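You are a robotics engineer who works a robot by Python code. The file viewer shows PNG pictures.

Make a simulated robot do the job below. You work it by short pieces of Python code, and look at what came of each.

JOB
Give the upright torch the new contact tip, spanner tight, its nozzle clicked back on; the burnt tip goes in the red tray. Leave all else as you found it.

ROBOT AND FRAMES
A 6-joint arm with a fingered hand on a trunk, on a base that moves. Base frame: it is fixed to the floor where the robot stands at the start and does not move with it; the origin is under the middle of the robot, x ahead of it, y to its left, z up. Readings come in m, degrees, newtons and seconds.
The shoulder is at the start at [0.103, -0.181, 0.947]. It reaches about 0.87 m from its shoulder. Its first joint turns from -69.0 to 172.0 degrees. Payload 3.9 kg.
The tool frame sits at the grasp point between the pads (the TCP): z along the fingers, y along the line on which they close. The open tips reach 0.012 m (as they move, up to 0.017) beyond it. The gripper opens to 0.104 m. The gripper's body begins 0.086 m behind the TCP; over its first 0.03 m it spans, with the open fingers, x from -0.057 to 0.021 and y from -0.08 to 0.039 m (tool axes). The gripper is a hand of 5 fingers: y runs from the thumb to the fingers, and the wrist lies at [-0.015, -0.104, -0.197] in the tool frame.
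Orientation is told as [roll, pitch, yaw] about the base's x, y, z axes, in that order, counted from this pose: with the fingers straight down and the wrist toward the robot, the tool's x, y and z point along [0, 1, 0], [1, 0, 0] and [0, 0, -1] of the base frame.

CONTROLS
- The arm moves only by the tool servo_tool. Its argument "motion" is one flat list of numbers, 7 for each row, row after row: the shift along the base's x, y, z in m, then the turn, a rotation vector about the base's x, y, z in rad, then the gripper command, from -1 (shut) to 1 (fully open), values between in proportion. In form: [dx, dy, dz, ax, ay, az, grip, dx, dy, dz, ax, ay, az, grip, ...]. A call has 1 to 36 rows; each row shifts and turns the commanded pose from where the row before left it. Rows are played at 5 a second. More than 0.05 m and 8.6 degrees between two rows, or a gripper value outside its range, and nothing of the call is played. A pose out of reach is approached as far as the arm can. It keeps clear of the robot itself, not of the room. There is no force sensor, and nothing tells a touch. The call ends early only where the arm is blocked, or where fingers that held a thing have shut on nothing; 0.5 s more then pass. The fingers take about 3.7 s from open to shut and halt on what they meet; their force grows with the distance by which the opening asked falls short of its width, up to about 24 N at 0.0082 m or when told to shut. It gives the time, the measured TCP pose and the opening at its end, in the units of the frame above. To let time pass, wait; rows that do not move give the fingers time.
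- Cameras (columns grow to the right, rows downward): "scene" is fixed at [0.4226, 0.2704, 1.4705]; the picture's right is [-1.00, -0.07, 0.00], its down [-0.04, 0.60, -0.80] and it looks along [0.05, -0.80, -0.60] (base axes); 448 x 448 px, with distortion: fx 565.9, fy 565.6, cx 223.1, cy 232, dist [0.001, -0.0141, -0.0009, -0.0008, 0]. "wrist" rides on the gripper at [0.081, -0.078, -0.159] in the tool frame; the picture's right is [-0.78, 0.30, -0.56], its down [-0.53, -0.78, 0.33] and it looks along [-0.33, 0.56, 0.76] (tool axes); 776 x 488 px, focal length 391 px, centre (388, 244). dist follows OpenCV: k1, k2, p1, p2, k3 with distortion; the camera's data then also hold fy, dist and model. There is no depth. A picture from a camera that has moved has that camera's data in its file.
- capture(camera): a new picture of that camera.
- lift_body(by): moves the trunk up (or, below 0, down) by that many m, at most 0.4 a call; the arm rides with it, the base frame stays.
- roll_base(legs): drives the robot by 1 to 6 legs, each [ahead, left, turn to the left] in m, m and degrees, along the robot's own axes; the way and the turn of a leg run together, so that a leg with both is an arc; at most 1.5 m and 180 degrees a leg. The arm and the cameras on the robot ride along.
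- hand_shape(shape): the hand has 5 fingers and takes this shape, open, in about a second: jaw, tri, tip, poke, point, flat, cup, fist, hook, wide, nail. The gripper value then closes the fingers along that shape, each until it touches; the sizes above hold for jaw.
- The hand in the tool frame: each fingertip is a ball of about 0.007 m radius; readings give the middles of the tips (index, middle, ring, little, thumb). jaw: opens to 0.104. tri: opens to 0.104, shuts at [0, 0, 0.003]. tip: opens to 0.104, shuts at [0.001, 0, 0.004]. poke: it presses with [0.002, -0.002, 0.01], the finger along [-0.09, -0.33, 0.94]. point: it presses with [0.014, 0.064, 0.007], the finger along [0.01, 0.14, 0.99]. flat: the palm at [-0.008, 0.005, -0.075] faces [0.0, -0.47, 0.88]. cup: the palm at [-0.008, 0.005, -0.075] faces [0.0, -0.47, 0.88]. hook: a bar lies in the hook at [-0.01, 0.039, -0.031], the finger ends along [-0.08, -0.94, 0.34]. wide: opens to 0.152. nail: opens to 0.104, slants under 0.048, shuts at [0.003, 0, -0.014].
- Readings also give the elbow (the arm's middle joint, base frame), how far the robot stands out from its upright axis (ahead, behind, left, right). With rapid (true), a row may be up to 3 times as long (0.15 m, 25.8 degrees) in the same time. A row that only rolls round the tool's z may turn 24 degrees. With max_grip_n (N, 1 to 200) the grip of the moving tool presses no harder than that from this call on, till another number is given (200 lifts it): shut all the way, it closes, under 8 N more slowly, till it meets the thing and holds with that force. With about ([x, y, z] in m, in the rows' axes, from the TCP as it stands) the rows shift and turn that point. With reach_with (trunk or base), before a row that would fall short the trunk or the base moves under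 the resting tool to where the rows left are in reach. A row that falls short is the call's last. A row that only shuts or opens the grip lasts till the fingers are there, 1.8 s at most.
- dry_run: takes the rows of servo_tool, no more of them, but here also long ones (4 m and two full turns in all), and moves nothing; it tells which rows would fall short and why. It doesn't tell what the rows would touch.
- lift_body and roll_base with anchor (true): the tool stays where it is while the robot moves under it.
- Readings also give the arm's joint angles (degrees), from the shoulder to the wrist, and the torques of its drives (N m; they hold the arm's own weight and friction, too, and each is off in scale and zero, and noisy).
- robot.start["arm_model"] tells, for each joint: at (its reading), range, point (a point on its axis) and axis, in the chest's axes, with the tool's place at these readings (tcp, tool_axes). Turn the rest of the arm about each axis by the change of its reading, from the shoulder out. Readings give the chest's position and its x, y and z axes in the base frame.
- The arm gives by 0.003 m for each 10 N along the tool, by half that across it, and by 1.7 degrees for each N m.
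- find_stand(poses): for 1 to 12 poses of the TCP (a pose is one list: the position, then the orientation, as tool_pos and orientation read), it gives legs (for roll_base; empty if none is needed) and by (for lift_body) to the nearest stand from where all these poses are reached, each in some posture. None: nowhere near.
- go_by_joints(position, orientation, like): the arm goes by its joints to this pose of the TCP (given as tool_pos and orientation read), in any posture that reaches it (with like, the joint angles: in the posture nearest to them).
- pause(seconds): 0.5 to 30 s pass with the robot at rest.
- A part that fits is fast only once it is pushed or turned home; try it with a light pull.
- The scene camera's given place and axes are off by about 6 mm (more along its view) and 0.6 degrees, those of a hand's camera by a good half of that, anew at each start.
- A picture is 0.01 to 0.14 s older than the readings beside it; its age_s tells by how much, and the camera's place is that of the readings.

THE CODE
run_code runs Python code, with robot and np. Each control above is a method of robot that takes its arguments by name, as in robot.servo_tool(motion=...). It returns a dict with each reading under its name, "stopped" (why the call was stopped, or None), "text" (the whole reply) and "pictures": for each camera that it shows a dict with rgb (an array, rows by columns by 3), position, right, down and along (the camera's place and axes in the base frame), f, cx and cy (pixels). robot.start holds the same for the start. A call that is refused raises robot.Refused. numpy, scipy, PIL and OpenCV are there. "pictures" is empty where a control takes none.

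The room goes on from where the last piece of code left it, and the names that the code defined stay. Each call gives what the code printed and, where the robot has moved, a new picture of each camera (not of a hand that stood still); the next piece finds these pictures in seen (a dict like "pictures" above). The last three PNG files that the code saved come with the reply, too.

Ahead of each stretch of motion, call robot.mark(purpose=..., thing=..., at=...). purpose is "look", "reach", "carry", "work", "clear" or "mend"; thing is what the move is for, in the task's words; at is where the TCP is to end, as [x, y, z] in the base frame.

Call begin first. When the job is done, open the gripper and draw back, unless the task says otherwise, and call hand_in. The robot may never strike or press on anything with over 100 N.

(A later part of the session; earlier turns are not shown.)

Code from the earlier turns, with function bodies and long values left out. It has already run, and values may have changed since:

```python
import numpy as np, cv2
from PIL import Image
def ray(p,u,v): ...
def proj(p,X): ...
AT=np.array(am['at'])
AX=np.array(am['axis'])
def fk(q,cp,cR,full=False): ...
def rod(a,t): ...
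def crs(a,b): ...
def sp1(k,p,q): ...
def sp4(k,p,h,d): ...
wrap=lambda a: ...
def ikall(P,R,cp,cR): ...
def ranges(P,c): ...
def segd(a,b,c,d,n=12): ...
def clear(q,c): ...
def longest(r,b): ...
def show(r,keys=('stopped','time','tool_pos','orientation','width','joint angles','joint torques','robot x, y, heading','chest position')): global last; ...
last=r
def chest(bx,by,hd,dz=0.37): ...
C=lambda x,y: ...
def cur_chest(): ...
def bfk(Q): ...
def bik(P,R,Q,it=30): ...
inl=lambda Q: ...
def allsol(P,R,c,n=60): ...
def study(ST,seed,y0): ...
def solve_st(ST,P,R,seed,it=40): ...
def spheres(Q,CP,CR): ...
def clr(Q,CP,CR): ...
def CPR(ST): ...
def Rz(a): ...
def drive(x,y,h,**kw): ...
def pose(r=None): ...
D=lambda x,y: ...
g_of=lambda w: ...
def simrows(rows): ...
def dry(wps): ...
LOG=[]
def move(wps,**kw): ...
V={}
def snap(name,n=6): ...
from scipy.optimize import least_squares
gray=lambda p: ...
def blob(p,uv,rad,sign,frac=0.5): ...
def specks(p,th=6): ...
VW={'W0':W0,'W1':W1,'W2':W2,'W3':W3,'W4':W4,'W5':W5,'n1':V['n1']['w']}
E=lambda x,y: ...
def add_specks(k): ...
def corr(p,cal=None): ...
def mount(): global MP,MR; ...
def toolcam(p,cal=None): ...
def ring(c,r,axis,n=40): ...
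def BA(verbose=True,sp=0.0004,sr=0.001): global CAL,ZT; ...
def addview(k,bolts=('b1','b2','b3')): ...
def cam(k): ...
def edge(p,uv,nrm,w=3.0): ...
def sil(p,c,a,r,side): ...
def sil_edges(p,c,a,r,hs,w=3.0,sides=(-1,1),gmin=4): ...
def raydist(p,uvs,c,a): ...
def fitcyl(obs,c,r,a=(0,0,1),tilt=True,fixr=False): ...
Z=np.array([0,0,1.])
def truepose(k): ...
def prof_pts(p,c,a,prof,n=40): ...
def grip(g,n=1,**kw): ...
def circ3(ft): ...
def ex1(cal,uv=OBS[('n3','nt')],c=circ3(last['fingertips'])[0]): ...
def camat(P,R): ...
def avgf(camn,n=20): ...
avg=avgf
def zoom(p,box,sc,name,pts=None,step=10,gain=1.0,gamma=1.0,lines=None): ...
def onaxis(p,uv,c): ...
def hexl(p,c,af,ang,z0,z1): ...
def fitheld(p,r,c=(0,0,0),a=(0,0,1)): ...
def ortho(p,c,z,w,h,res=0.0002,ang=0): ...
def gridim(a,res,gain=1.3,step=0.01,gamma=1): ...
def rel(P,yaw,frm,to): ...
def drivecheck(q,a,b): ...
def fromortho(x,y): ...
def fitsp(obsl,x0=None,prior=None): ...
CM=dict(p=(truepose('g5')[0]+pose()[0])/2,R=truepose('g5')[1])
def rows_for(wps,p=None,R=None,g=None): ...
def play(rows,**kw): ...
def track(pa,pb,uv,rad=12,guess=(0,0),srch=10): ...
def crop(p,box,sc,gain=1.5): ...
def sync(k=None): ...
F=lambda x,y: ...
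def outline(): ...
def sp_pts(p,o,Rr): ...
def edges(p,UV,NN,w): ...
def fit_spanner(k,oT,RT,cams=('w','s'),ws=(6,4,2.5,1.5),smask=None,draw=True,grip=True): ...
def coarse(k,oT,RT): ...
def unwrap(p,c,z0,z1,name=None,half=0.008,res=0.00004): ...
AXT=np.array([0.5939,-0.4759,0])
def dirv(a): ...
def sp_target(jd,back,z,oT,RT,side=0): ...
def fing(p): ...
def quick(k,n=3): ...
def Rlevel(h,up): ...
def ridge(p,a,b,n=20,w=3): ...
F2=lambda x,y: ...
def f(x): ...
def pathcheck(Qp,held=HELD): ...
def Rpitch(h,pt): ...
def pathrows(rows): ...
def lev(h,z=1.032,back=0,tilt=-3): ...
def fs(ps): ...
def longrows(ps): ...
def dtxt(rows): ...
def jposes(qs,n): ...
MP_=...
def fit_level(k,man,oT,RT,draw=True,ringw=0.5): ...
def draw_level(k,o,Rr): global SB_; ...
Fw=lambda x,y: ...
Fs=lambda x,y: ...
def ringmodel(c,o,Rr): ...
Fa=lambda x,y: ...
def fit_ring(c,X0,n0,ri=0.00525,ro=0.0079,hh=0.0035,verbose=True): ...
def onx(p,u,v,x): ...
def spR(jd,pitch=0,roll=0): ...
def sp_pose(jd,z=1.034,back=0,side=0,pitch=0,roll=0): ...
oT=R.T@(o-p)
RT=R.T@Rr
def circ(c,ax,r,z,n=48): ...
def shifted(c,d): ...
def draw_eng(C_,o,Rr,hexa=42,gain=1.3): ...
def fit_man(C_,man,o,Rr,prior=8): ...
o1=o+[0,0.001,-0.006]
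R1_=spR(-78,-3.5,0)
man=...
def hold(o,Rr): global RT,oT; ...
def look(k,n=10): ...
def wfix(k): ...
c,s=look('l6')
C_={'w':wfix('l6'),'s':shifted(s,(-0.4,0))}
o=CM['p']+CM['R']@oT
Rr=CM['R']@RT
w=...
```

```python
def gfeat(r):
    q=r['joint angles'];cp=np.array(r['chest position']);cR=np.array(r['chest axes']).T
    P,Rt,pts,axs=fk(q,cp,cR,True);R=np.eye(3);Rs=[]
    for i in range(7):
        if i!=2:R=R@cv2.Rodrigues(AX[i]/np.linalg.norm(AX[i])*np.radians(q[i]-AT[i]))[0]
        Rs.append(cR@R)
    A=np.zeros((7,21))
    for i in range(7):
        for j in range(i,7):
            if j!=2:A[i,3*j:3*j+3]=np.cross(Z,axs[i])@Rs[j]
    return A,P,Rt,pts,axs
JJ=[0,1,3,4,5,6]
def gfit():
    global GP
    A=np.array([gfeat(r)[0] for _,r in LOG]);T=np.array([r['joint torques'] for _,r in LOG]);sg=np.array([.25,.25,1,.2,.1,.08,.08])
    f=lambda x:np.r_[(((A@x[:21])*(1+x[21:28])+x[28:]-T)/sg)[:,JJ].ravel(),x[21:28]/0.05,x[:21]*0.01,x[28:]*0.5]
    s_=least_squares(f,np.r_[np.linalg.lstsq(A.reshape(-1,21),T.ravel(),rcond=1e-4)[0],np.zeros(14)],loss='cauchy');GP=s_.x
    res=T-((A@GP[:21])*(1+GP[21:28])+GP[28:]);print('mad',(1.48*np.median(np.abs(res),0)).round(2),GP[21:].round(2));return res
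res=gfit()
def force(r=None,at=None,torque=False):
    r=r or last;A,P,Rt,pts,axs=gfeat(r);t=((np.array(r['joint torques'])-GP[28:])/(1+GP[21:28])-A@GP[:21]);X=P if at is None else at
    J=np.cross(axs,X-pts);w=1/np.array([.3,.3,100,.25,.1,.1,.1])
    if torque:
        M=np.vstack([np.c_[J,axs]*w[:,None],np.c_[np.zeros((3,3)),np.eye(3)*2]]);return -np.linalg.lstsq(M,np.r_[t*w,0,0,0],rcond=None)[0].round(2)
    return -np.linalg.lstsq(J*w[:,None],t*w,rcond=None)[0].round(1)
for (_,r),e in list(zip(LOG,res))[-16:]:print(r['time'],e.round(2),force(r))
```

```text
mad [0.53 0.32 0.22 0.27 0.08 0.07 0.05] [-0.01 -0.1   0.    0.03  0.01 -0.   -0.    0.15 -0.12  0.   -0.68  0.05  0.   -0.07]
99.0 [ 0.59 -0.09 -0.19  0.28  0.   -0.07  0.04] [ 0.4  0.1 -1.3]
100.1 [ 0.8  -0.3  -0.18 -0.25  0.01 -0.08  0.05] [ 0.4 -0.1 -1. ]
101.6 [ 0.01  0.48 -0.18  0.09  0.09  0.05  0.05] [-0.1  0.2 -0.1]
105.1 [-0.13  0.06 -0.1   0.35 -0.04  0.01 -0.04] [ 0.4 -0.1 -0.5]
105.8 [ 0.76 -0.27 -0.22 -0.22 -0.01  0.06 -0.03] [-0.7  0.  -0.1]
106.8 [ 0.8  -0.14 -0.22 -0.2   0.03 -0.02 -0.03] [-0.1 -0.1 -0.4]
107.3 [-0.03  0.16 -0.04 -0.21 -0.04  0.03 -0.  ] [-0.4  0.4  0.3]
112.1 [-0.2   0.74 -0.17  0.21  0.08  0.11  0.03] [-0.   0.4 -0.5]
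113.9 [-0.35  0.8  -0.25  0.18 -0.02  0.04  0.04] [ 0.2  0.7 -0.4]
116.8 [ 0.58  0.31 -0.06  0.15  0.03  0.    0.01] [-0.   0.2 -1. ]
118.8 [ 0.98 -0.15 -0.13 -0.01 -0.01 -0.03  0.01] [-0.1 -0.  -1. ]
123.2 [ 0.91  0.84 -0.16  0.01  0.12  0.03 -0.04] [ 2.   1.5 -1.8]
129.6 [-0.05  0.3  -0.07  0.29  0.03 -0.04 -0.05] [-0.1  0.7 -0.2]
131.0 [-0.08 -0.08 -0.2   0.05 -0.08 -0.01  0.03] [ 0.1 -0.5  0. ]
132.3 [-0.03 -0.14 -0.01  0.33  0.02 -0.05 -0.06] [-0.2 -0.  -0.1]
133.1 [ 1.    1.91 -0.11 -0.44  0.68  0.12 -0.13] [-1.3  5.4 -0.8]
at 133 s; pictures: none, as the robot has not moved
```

```python
def slip(ref,pic,uv=(329,296)):
    t,q=track(ref,pic,uv,20,srch=14);return np.linalg.solve([[-1.75,-.94],[-1.03,.49]],t).round(1),q
def rep(r,ref='l6'):
    F=force(r);u=CM['p']-AXT;u[2]=0;L=np.linalg.norm(u);u/=L;t=np.cross(Z,u);W=force(r,torque=True);sl=slip(VW[ref],r['pictures']['wrist'])
    print('   F radial %.1f tang %.1f up %.1f | torque on hand about tip %.2f / %.2f Nm | slip x,z mm'%(F@u,F@t,F[2],F@t*L,W[:3]@t*L+W[5]),sl);return F@t,sl[0]
def arc(a0,a1,st=2.5,z=1.033,back=0.001,**k):
    n=int(np.ceil(abs(a1-a0)/st-1e-6));return [(*sp_pose(a,z,back,-0.0001,pitch=-1,roll=-2),None,0.02,8) for a in np.linspace(a0,a1,n+1)[1:]]
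robot.mark(purpose='work',thing='burnt tip, with the spanner',at=sp_pose(-48,1.033)[0].round(3).tolist())
JD=-78
for d in(5,2.5,2.5):
    r=move(arc(JD,JD+d),max_grip_n=19);JD+=d;ft,sl=rep(r)
    if abs(sl[1])>1.2 or abs(ft)>7:break
print(JD)
```

```text
stopped: None | time: 133.9 | tool_pos: [0.5857, -0.3819, 1.0321] | orientation: [168.3, -87.0, -163.9] | width: 0.0001 | joint angles: [-3.2, 7.8, 0.0, 78.5, 4.5, 54.7, 5.1] | joint torques: [6.97, 4.03, -0.05, 7.0, -0.57, 1.42, 0.0]
  dev mm [ 1.6 -1.1  1.6] deg [ 0.  -0.1 -0.2] tips [[0.0065, 0.0045, 0.0041], [-0.0076, 0.0053, 0.0038], [-0.0003, -0.0084, 0.0033]]
Traceback (most recent call last):
  File "code102", line 12, in <module>
    r=move(arc(JD,JD+d),max_grip_n=19);JD+=d;ft,sl=rep(r)
                                                   ~~~^^^
  File "code102", line 5, in rep
    F=force(r);u=CM['p']-AXT;u[2]=0;L=np.linalg.norm(u);u/=L;t=np.cross(Z,u);W=force(r,torque=True);sl=slip(VW[ref],r['pictures']['wrist'])
                                                                                                                    ~~~~~~~~~~~~~^^^^^^^^^
KeyError: 'wrist'
at 134 s; pictures: scene, wrist
```

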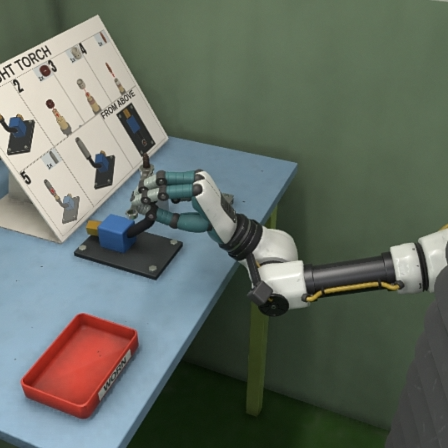

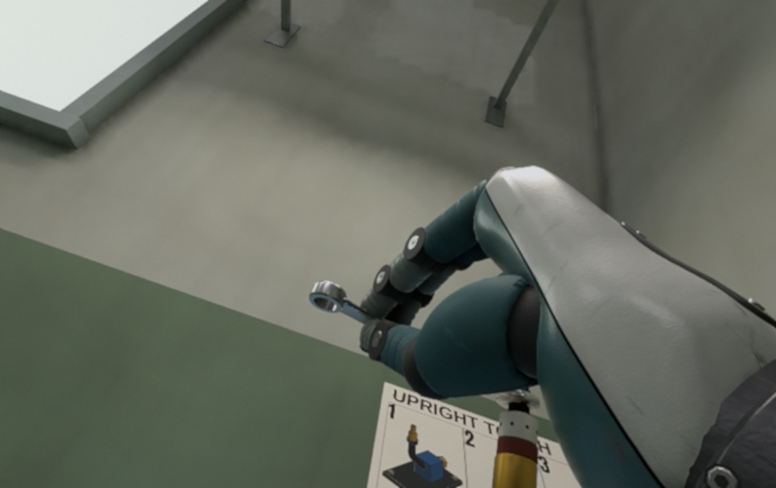

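```python
def rep(r,ref='l6'):
    F=force(r);u=CM['p']-AXT;u[2]=0;L=np.linalg.norm(u);u/=L;t=np.cross(Z,u);W=force(r,torque=True);global PIC;PIC=avg('wrist',2);sl=slip(VW[ref],PIC)
    print('   F radial %.1f tang %.1f up %.1f | torque on hand about tip %.2f / %.2f Nm | slip x,z mm'%(F@u,F@t,F[2],F@t*L,W[:3]@t*L+W[5]),sl,W);return F@t,sl[0]
rep(last);print(JD)
def chk(k,hexa=None):
    global c,s,C_,o,Rr
    c,s=look(k,8);C_={'w':wfix(k),'s':shifted(s,(-0.4,0))}
    o=CM['p']+CM['R']@oT;Rr=CM['R']@RT;draw_eng(C_,o,Rr,JD if hexa is None else hexa)
    zoom(c,(300,255,420,370),6,'c.png',gain=1.5);a=np.array(Image.open('c.png'));u,v=proj(s,CM['p']).astype(int);zoom(s,(u-23,v-23,u+23,v+23),15,'c.png',gain=1.2);Image.fromarray(np.hstack([a,np.array(Image.open('c.png'))])).save('c.png')
chk('l7',42)
```

```text
F radial 2.0 tang -2.9 up -0.8 | torque on hand about tip -0.28 / -0.59 Nm | slip x,z mm (array([0.2, 1.5]), 0.98) [ 1.24  3.29  0.94  0.19  0.54 -0.44]
-73
wrist shift [6.8 2.3] 0.98
at 134 s; pictures: a.png, b.png, c.png
```

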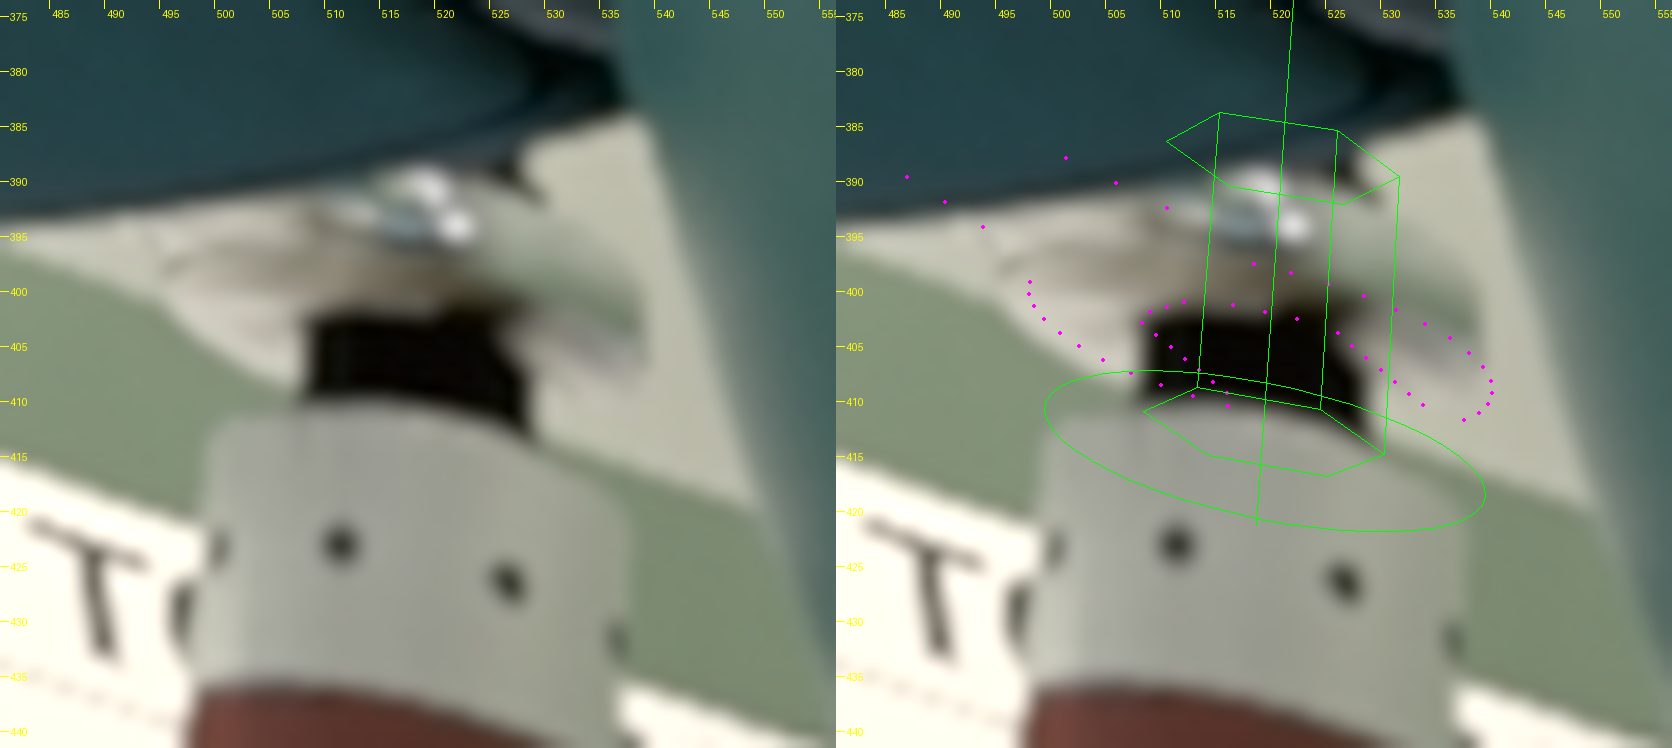

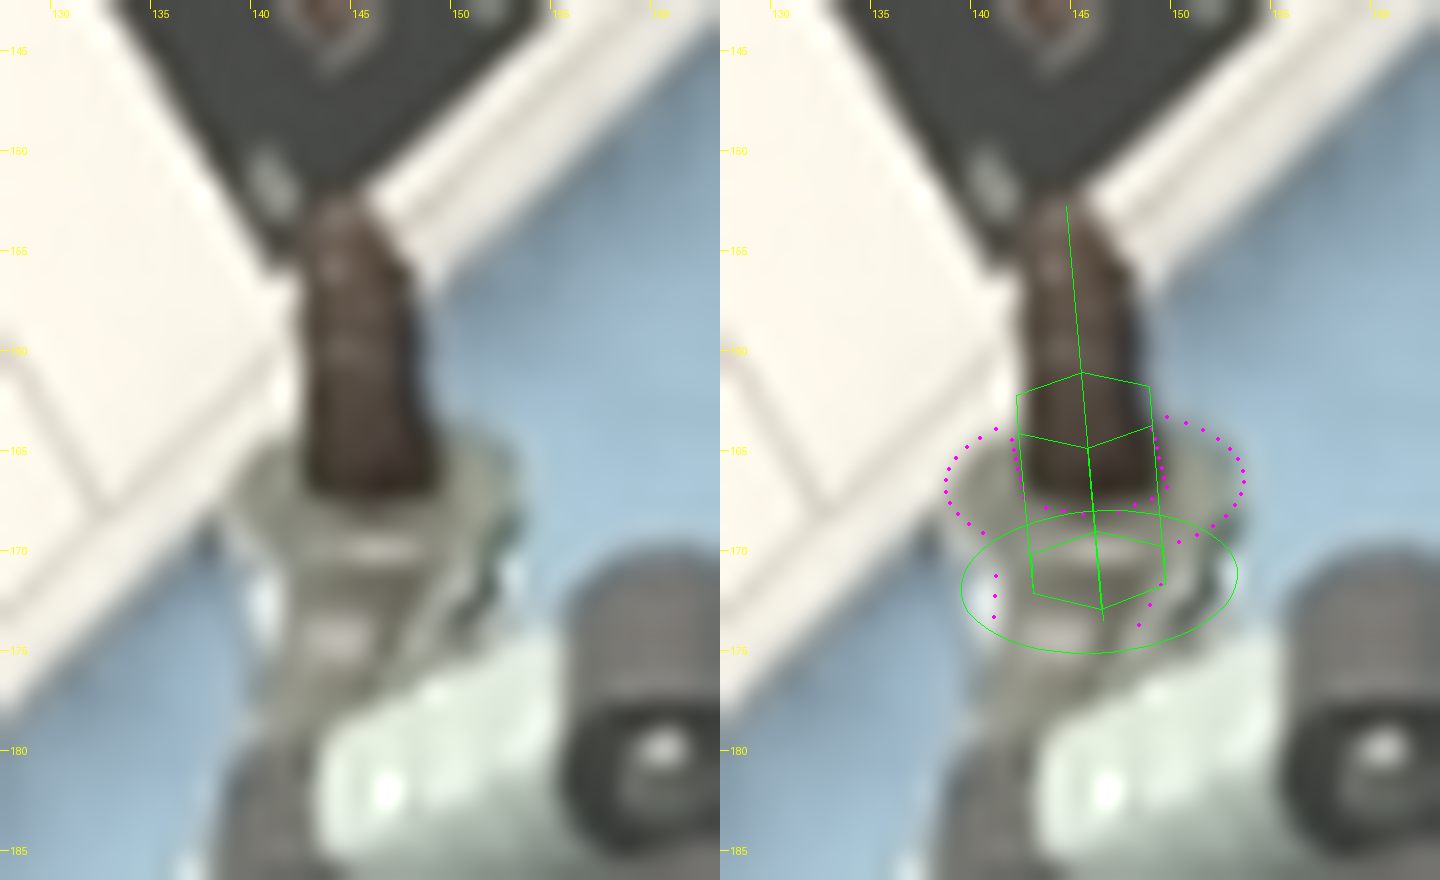

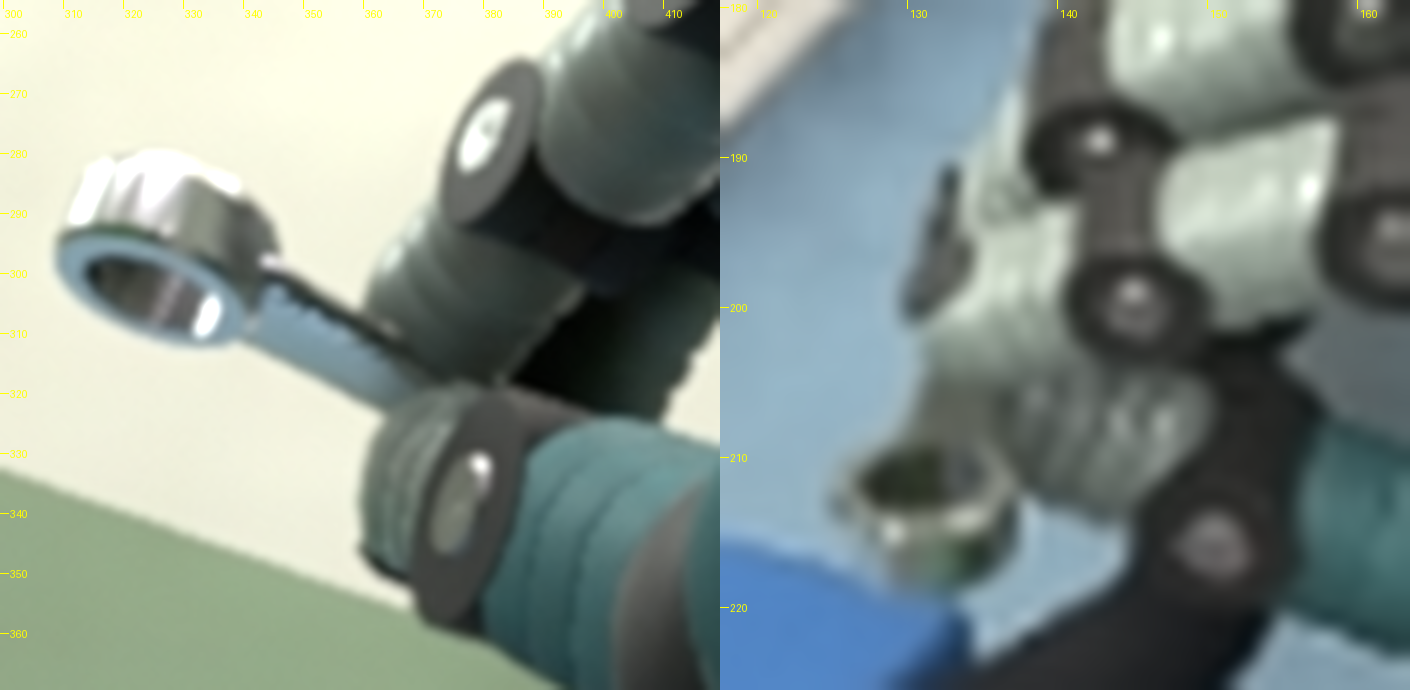

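```python
def ony(p,u,v,y):
    o,d=ray(p,u,v);return (o+d*(y-o[1])/d[1]).round(4)
for nm,uv,rad,y in(('ring',(131.3,213),6,-0.355),('index cap',(145.3,199.7),5,-0.369),('thumb cap',(150.6,216.2),5,-0.374),('mid cap',(142.8,190),3,-0.385)):
    out=[]
    for k in('l6','l5'):
        t,q=track(V['l7']['s'],V[k]['s'],uv,rad,(-5,1),6);a=ony(s,*uv,y);b=ony(s,*(uv+t),y);out+=[t.round(1),q,((a-b)*1000).round(1)]
    print(nm,a,out,np.degrees(out[2][0]/1000/(y-AXT[1])).round(1))
for nm,uv,rad in(('ring',(327,297),20),('thumb',(374,339),16),('index',(379,279),12),('diffuser',(517,428),14),('card',(410,400),20),('ceil',(285,35),20)):print(nm,[track(VW['l7'],VW[k],uv,rad,srch=25) for k in('l6','l5','l4')])
ims=[]
for k in('l4','l6','l7'):
    zoom(VW[k],(300,255,420,370),5,'a.png',gain=1.5);a=np.array(Image.open('a.png'));u,v=proj(s,V[k]['r']['tool_pos']).astype(int);zoom(V[k]['s'],(u-20,v-20,u+20,v+20),15,'a.png',gain=1.2);ims.append(np.vstack([a,np.array(Image.open('a.png'))]))
Image.fromarray(np.hstack(ims)).save('a.png')
```

```text
ring [ 0.593  -0.355   1.0313] [array([-5. ,  0.4]), 0.94, array([-6.9,  0. ,  1.1]), array([-4.8,  2.8]), 0.9, array([-7. ,  0. ,  5.1])] -3.3
index cap [ 0.5754 -0.369   1.0444] [array([-5.3,  2. ]), 0.97, array([-7.6,  0. ,  3.6]), array([-5.1,  4.6]), 0.97, array([-7.6,  0. ,  7.9])] -4.1
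thumb cap [ 0.5713 -0.374   1.0136] [array([-4.3,  1. ]), 0.71, array([-6.2,  0. ,  2. ]), array([-4.4,  3.5]), 0.87, array([-6.6,  0. ,  6.4])] -3.5
mid cap [ 0.5814 -0.385   1.0494] [array([-4.4,  0.1]), 0.85, array([-6.1,  0. ,  0.5]), array([-4. ,  2.2]), 0.78, array([-5.8,  0. ,  3.9])] -3.8
ring [(array([ 1.8, -0.5]), 0.98), (array([ 3.1, -0.1]), 0.98), (array([ 3.2, -0.6]), 0.96)]
thumb [(array([0.7, 0.2]), 0.98), (array([1.2, 0.5]), 0.98), (array([0.8, 0.6]), 0.96)]
index [(array([-3.3, -1.1]), 0.96), (array([-3.2, -1.1]), 0.97), (array([-3. , -1.4]), 0.98)]
diffuser [(array([-1.6, -2.7]), 0.98), (array([3.9, 1.7]), 0.98), (array([19. ,  7.5]), 0.93)]
card [(array([-19.3,  -8.1]), 0.95), (array([-16.3,  -6.3]), 0.95), (array([-13. ,  -7.2]), 0.91)]
ceil [(array([-13.3, -21.6]), 0.96), (array([-12.2, -20.1]), 0.96), (array([-25. , -24.3]), 0.72)]
at 134 s; pictures: a.png
```

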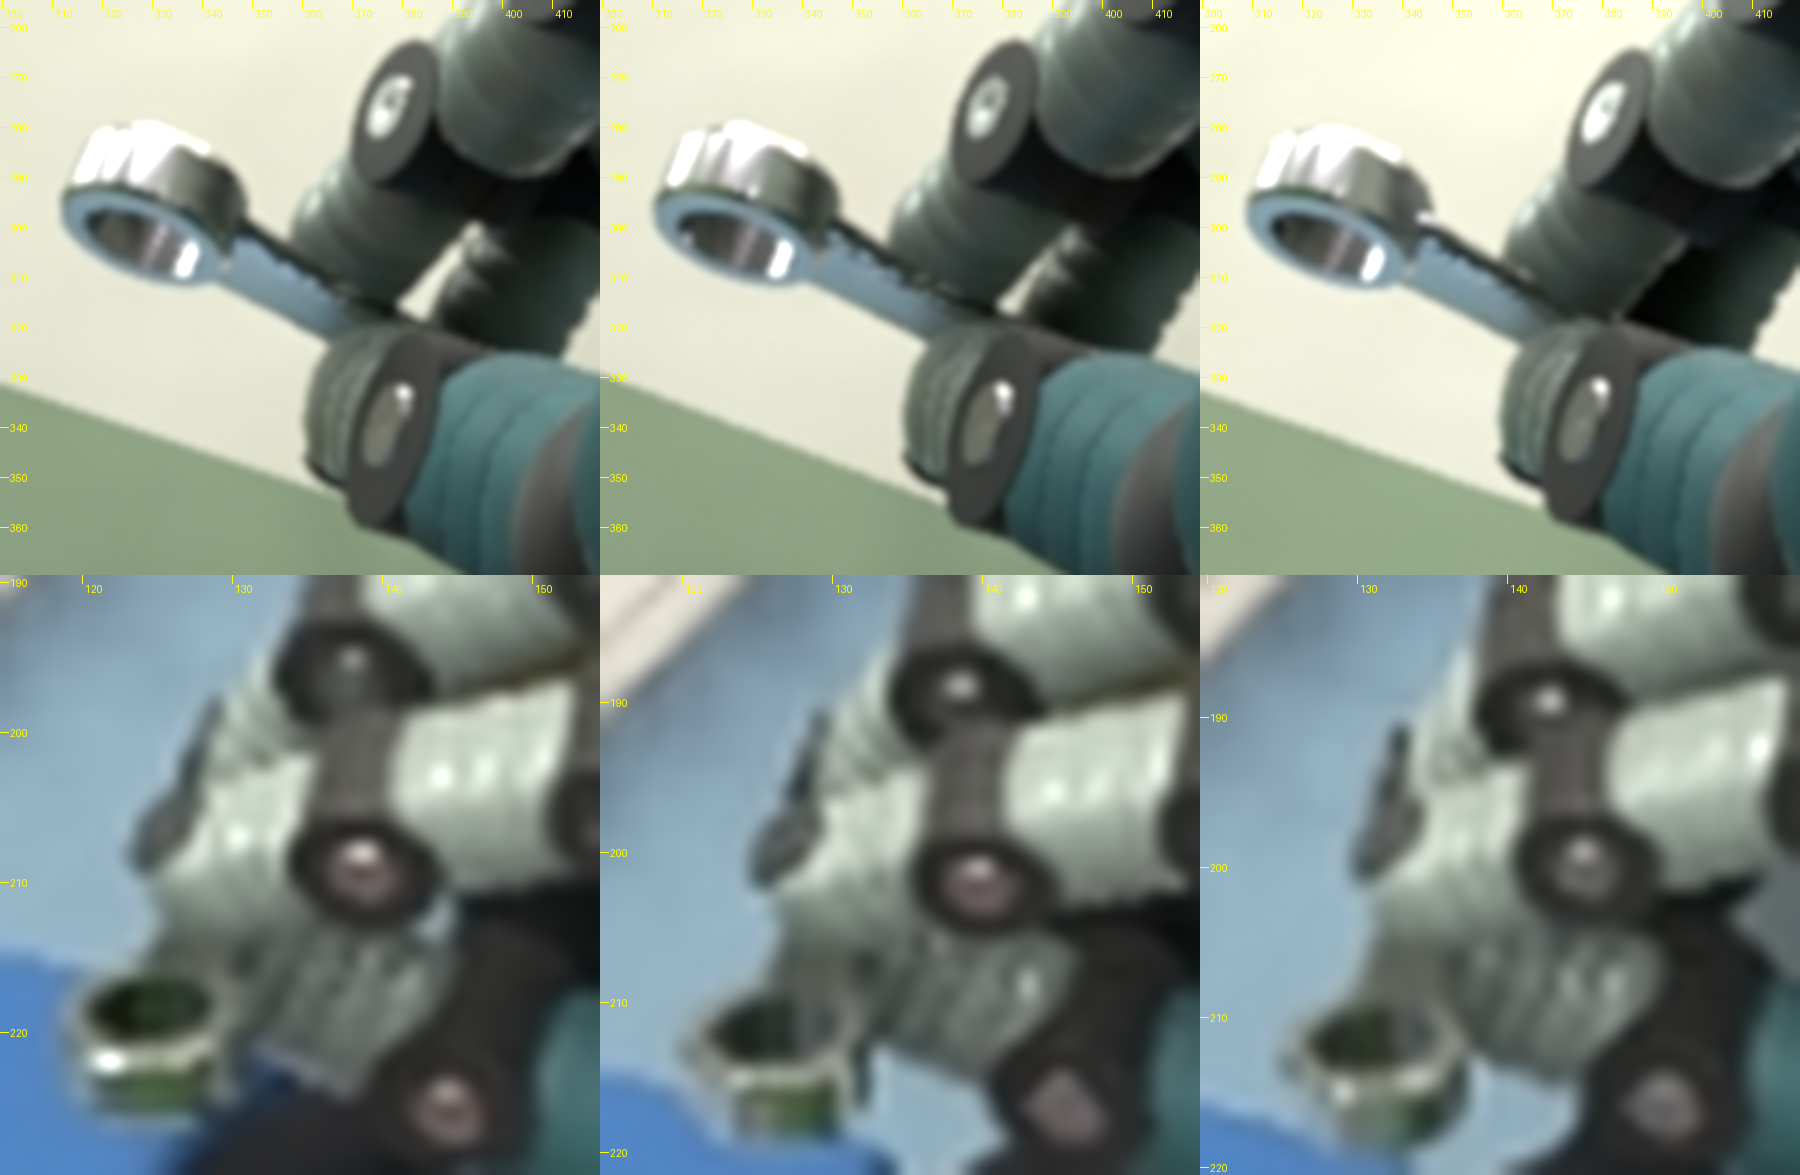

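```python
print('grip z at l4',(oT+RT@[0.0965,0.001,0]).round(4))
for a in(-86,-90,-94):
    rows=rows_for(arc(JD,a,3));print(a,simrows(rows)['q'],dtxt(rows))
```

```text
grip z at l4 [0.0019 0.0039 0.0054]
-86 [-0.0, 2.0, 0.0, 79.0, 12.0, 52.0, -12.0] every row is in reach
-90 [1.0, 1.0, 0.0, 78.0, 15.0, 52.0, -18.0] every row is in reach
-94 [3.0, -1.0, 0.0, 77.0, 18.0, 53.0, -23.0] every row is in reach
at 134 s; pictures: scene, wrist
```

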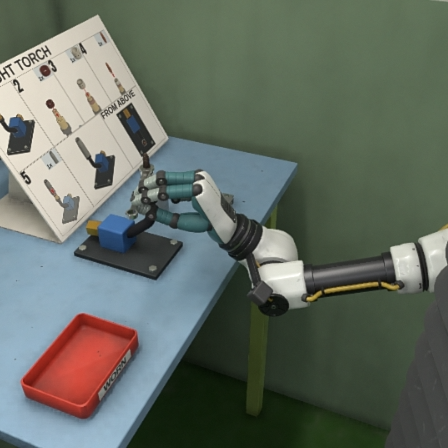

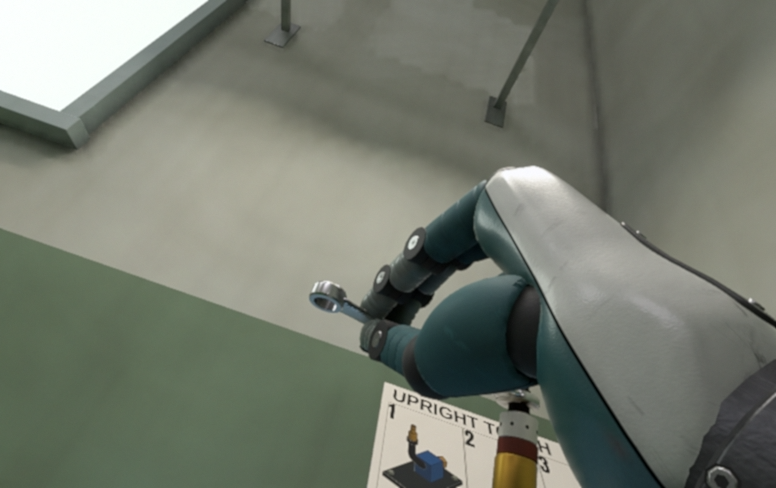

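```python
robot.mark(purpose='mend',thing='spanner',at=sp_pose(-88,1.033)[0].round(3).tolist())
r=move(arc(JD,-82,4.5),max_grip_n=10);JD=-82;ft,sl=rep(r)
for d in(-2,-2,-2):
    if sl[1]<-2 or abs(ft)>7:break
    r=move(arc(JD,JD+d));JD+=d;ft,sl=rep(r)
print(JD);chk('l8',42)
```

```text
stopped: None | time: 134.8 | tool_pos: [0.5989, -0.3822, 1.0297] | orientation: [164.3, -86.8, -168.7] | width: 0.0001 | joint angles: [-1.4, 3.9, 0.0, 78.7, 9.7, 53.0, -6.4] | joint torques: [7.85, 2.34, -0.02, 7.59, -0.71, 0.86, -0.09]
  dev mm [-0.2 -1.7 -0.8] deg [ 0.3 -0.3  0. ] tips [[0.0091, 0.0043, 0.0041], [-0.0076, 0.0053, 0.0038], [0.0, -0.0092, 0.0032]]
   F radial 1.8 tang 0.5 up -0.1 | torque on hand about tip 0.05 / 0.06 Nm | slip x,z mm (array([-1.1,  6.6]), 0.91) [ 0.06  1.63 -0.65 -0.05 -0.18  0.06]
stopped: None | time: 135.4 | tool_pos: [0.6013, -0.3819, 1.0304] | orientation: [162.4, -86.8, -168.8] | width: 0.0001 | joint angles: [-0.9, 2.8, 0.0, 78.6, 10.9, 52.9, -9.1] | joint torques: [9.36, 1.8, -0.15, 7.11, -1.07, 0.69, -0.06]
  dev mm [-1.1 -1.2 -0.1] deg [ 0.4 -0.3  0. ] tips [[0.0082, 0.0027, 0.0039], [-0.0076, 0.0053, 0.0038], [0.0, -0.0092, 0.0032]]
   F radial 0.1 tang 3.1 up -0.4 | torque on hand about tip 0.30 / 0.35 Nm | slip x,z mm (array([-2. ,  6.2]), 0.89) [-4.54  0.54  1.32  0.13  0.55 -0.09]
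stopped: None | time: 135.9 | tool_pos: [0.6026, -0.3821, 1.0301] | orientation: [165.8, -87.2, -174.2] | width: 0.0001 | joint angles: [-0.7, 2.1, 0.0, 79.2, 12.2, 52.2, -12.1] | joint torques: [10.27, 1.84, -0.05, 7.25, -0.92, 0.55, -0.12]
  dev mm [-3.2 -1.  -0.4] deg [0.1 0.1 0. ] tips [[0.0093, 0.0035, 0.0033], [-0.0076, 0.0053, 0.0038], [0.0, -0.0092, 0.0032]]
   F radial 1.0 tang 5.4 up -0.6 | torque on hand about tip 0.51 / 0.68 Nm | slip x,z mm (array([-1.2,  3.9]), 0.9) [-6.68  1.49  1.04  0.07  0.56  0.03]
stopped: None | time: 136.3 | tool_pos: [0.6027, -0.3819, 1.031] | orientation: [163.1, -87.2, -173.4] | width: 0.0001 | joint angles: [-0.3, 1.2, 0.0, 79.2, 13.6, 52.1, -14.8] | joint torques: [11.61, 2.15, -0.12, 7.38, -0.94, 0.18, -0.14]
  dev mm [-6.4 -0.4  0.5] deg [0.3 0.1 0.1] tips [[0.0093, 0.0035, 0.0033], [-0.0076, 0.0053, 0.0038], [0.0, -0.0092, 0.0032]]
   F radial 1.4 tang 9.2 up -0.9 | torque on hand about tip 0.88 / 0.92 Nm | slip x,z mm (array([-1.4,  3.3]), 0.89) [-10.13   2.93   0.57   0.14   0.48  -0.08]
-88
wrist shift [2.1 1.2] 0.95
at 136 s; pictures: scene, wrist, a.png, b.png, c.png
```

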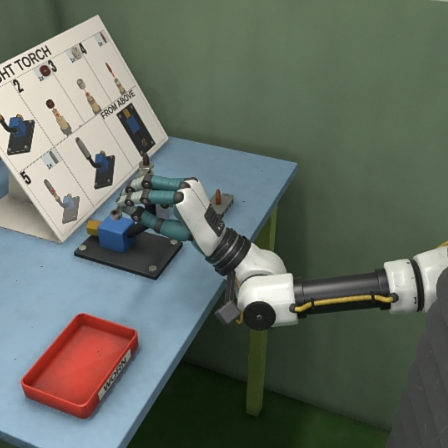

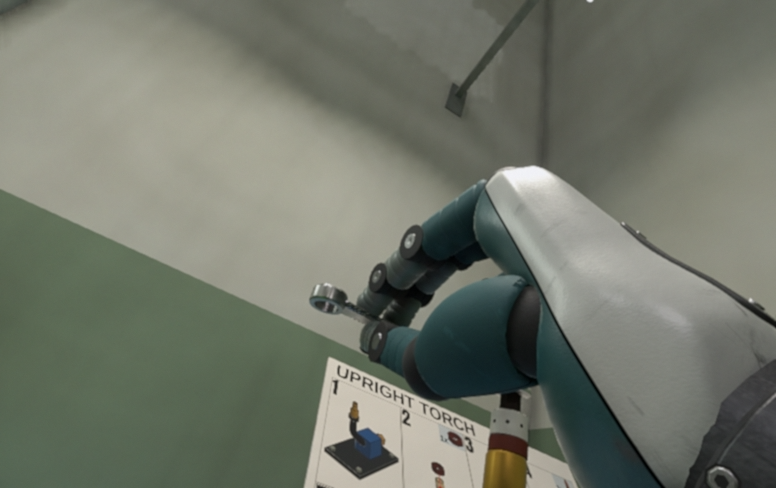

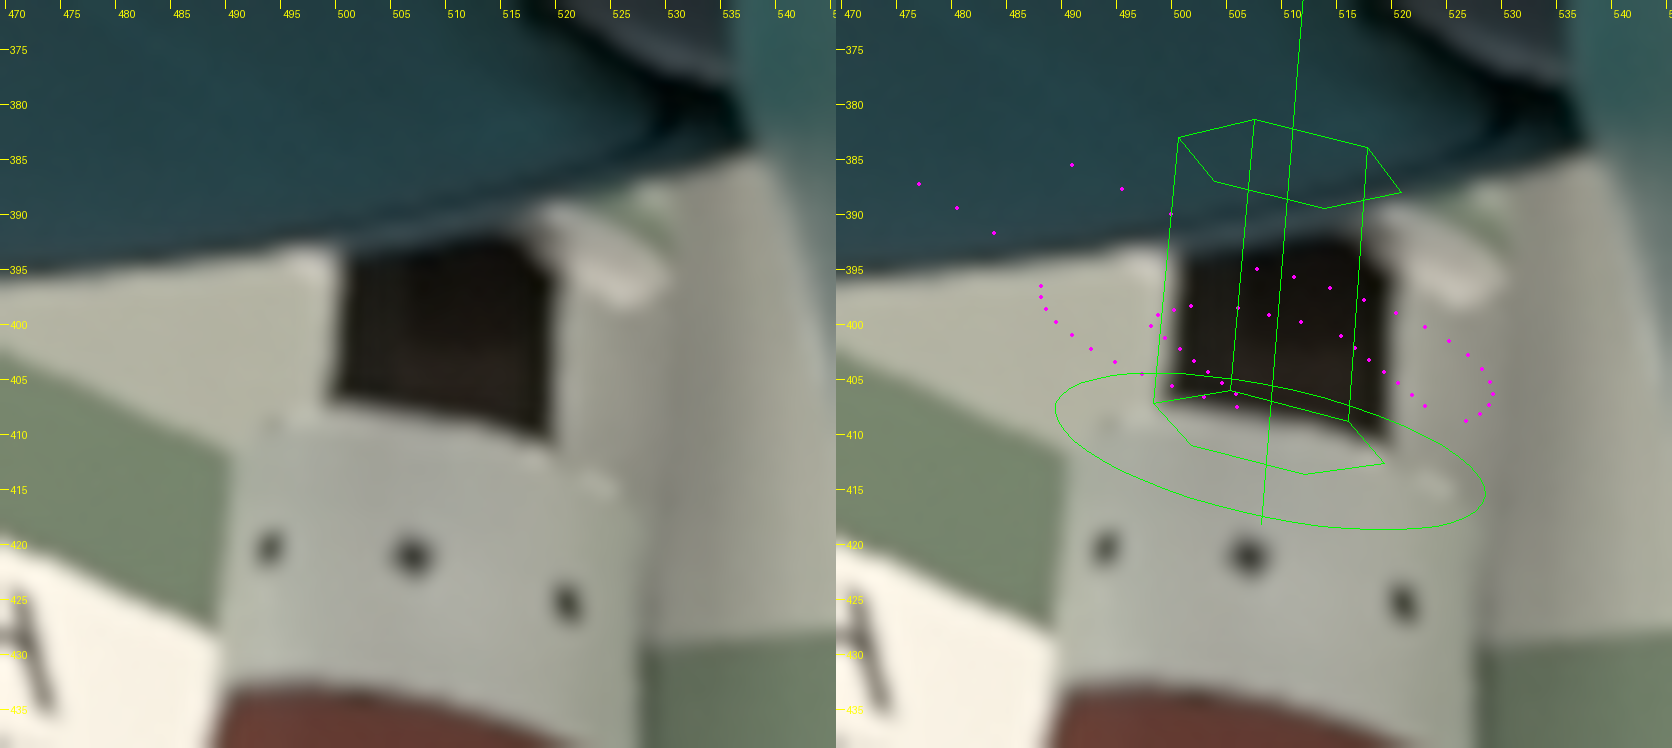

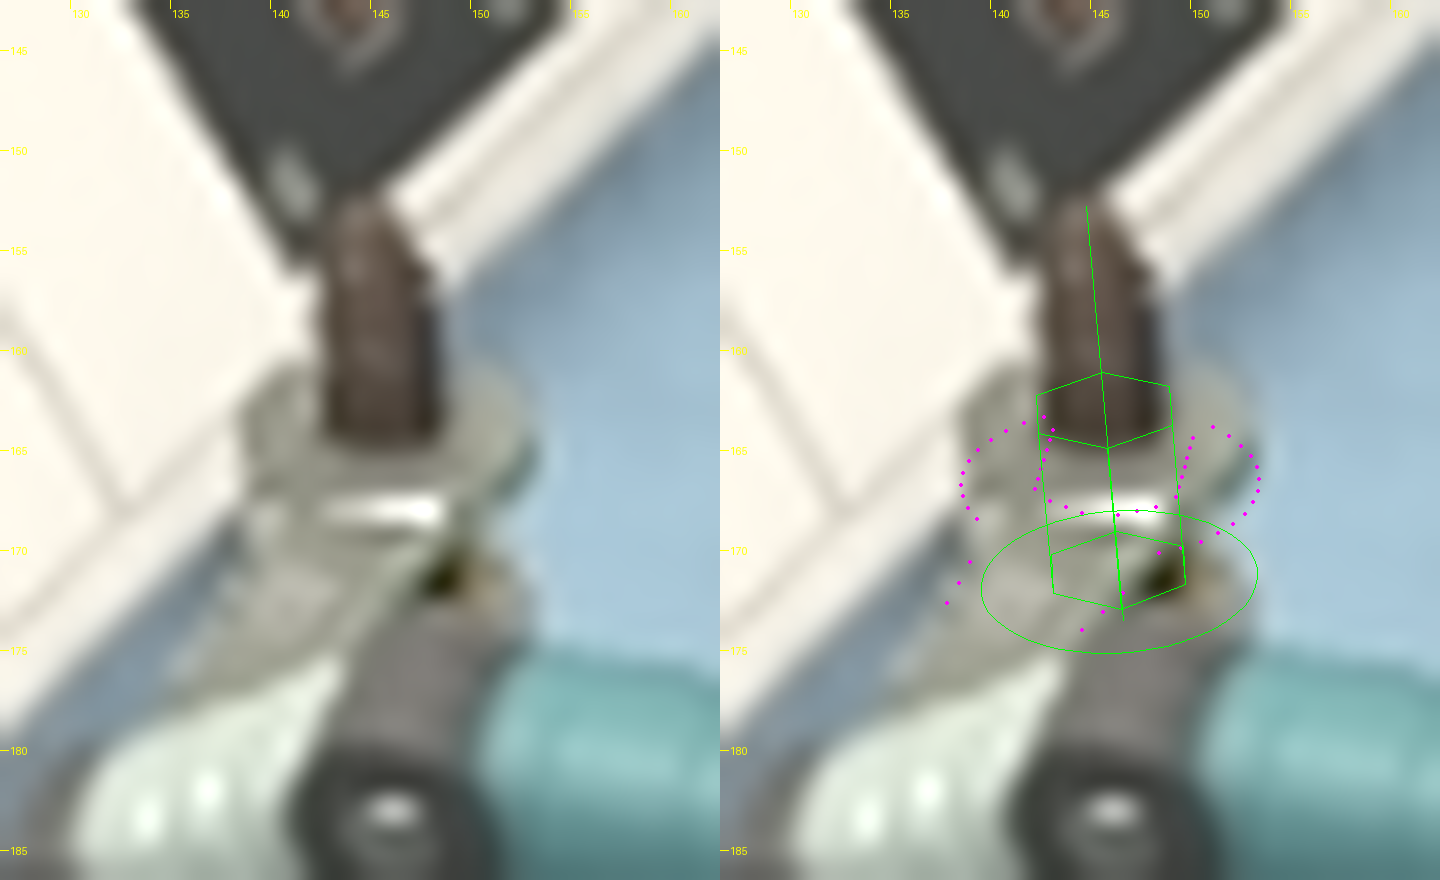

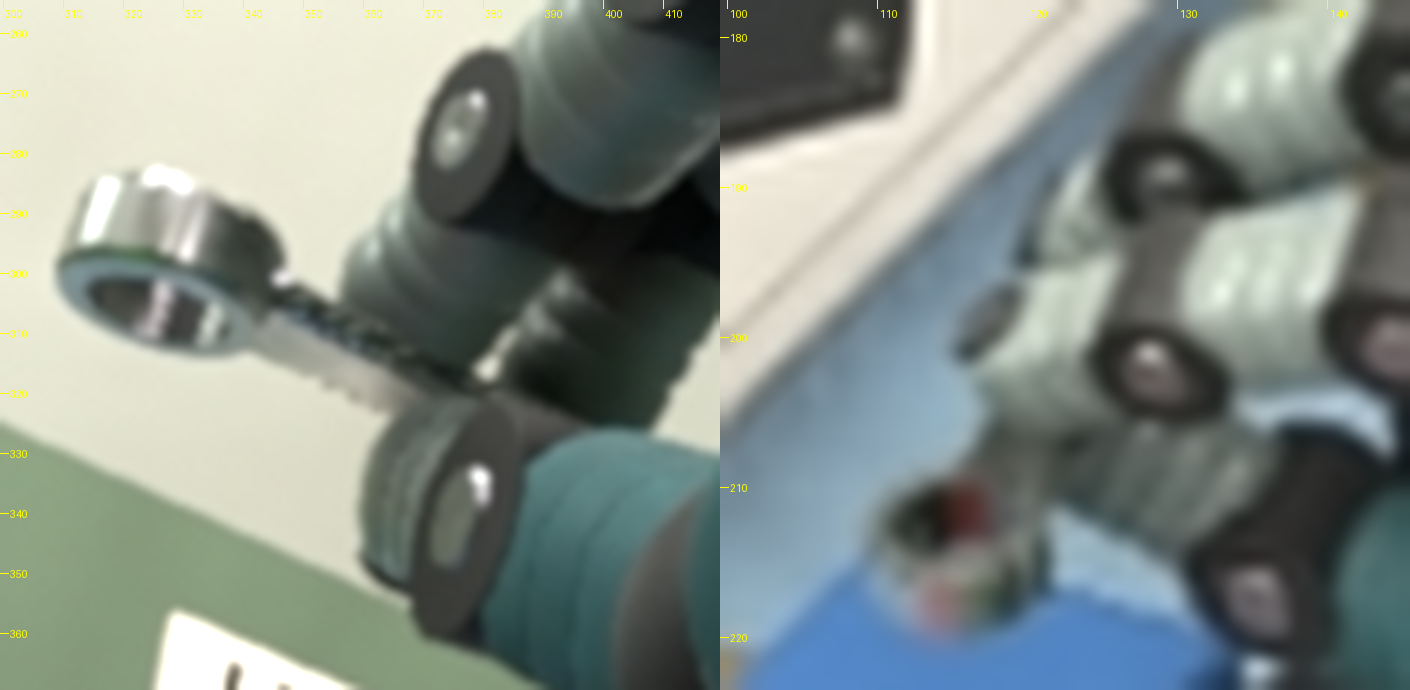

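```python
def oncyl(p,uv,rad):
    o_,d=ray(p,*uv);a=(o_-AXT)[:2];e=d[:2];t=(-(a@e)-np.sqrt((a@e)**2-(e@e)*(a@a-rad**2)))/(e@e);X=o_+t*d;return np.degrees(np.arctan2(X[1]-AXT[1],X[0]-AXT[0])),X[2]
def oncylp(p,a,rad,z): return proj(p,AXT+rad*dirv(a)+[0,0,z])
FT={'ring':((131.3,213),6,0.1233),'index':((145.3,199.7),5,0.109),'thumb':((150.6,216.2),5,0.1045)}
def angs(S,r):
    P=np.array(r['tool_pos'])-AXT;P7=np.array(V['l7']['r']['tool_pos'])-AXT;da=np.degrees(np.arctan2(P[1],P[0])-np.arctan2(P7[1],P7[0]));out={'tcp':round(da,1)}
    for n,(uv,rad,R_) in FT.items():
        a0,z0=oncyl(s,uv,R_);g=oncylp(s,a0+da,R_,z0+P[2]-P7[2])-uv;t,q=track(V['l7']['s'],S,uv,rad,tuple(g.round()),4);a,z=oncyl(s,uv+t,R_);out[n]=(float(round(a-a0,1)),float(round((z-z0)*1000,1)),q)
    return out
for k in('l6','l8'):print(k,angs(V[k]['s'],V[k]['r']))
robot.mark(purpose='work',thing='burnt tip, with the spanner',at=sp_pose(-48,1.031)[0].round(3).tolist())
ZJ=1.031
r=move(arc(JD,-72,4,z=ZJ),max_grip_n=19);JD=-72;rep(r);chk('l9',42);print(angs(V['l9']['s'],last))
```

```text
l6 {'tcp': np.float64(-4.3), 'ring': (-3.2, -1.1, 0.94), 'index': (-3.9, -3.0, 0.97), 'thumb': (-3.3, -1.2, 0.71)}
l8 {'tcp': np.float64(-10.3), 'ring': (-10.5, -3.6, 0.91), 'index': (-12.1, -3.9, 0.9), 'thumb': (-10.8, 0.3, 0.25)}
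stopped: None | time: 137.6 | tool_pos: [0.5846, -0.3807, 1.0281] | orientation: [170.1, -87.4, -164.4] | width: 0.0001 | joint angles: [-3.2, 8.1, 0.0, 77.6, 3.4, 55.4, 6.8] | joint torques: [5.13, 3.69, -0.04, 7.14, -0.4, 1.28, -0.01]
  dev mm [ 2.1  0.3 -0.4] deg [-0.1  0.2  0.1] tips [[0.0061, 0.0044, 0.0038], [-0.0112, 0.005, 0.0037], [-0.0003, -0.0082, 0.0034]]
   F radial 1.6 tang -5.2 up 0.5 | torque on hand about tip -0.50 / -0.58 Nm | slip x,z mm (array([-2.6,  5.5]), 0.93) [ 5.8   2.32 -0.5   0.01 -0.32 -0.  ]
wrist shift [ 3.9 -3. ] 0.98
{'tcp': np.float64(0.6), 'ring': (0.2, -5.1, 0.9), 'index': (0.3, -5.4, 0.99), 'thumb': (0.3, -3.0, 0.87)}
at 138 s; pictures: scene, wrist, a.png, b.png, c.png
```

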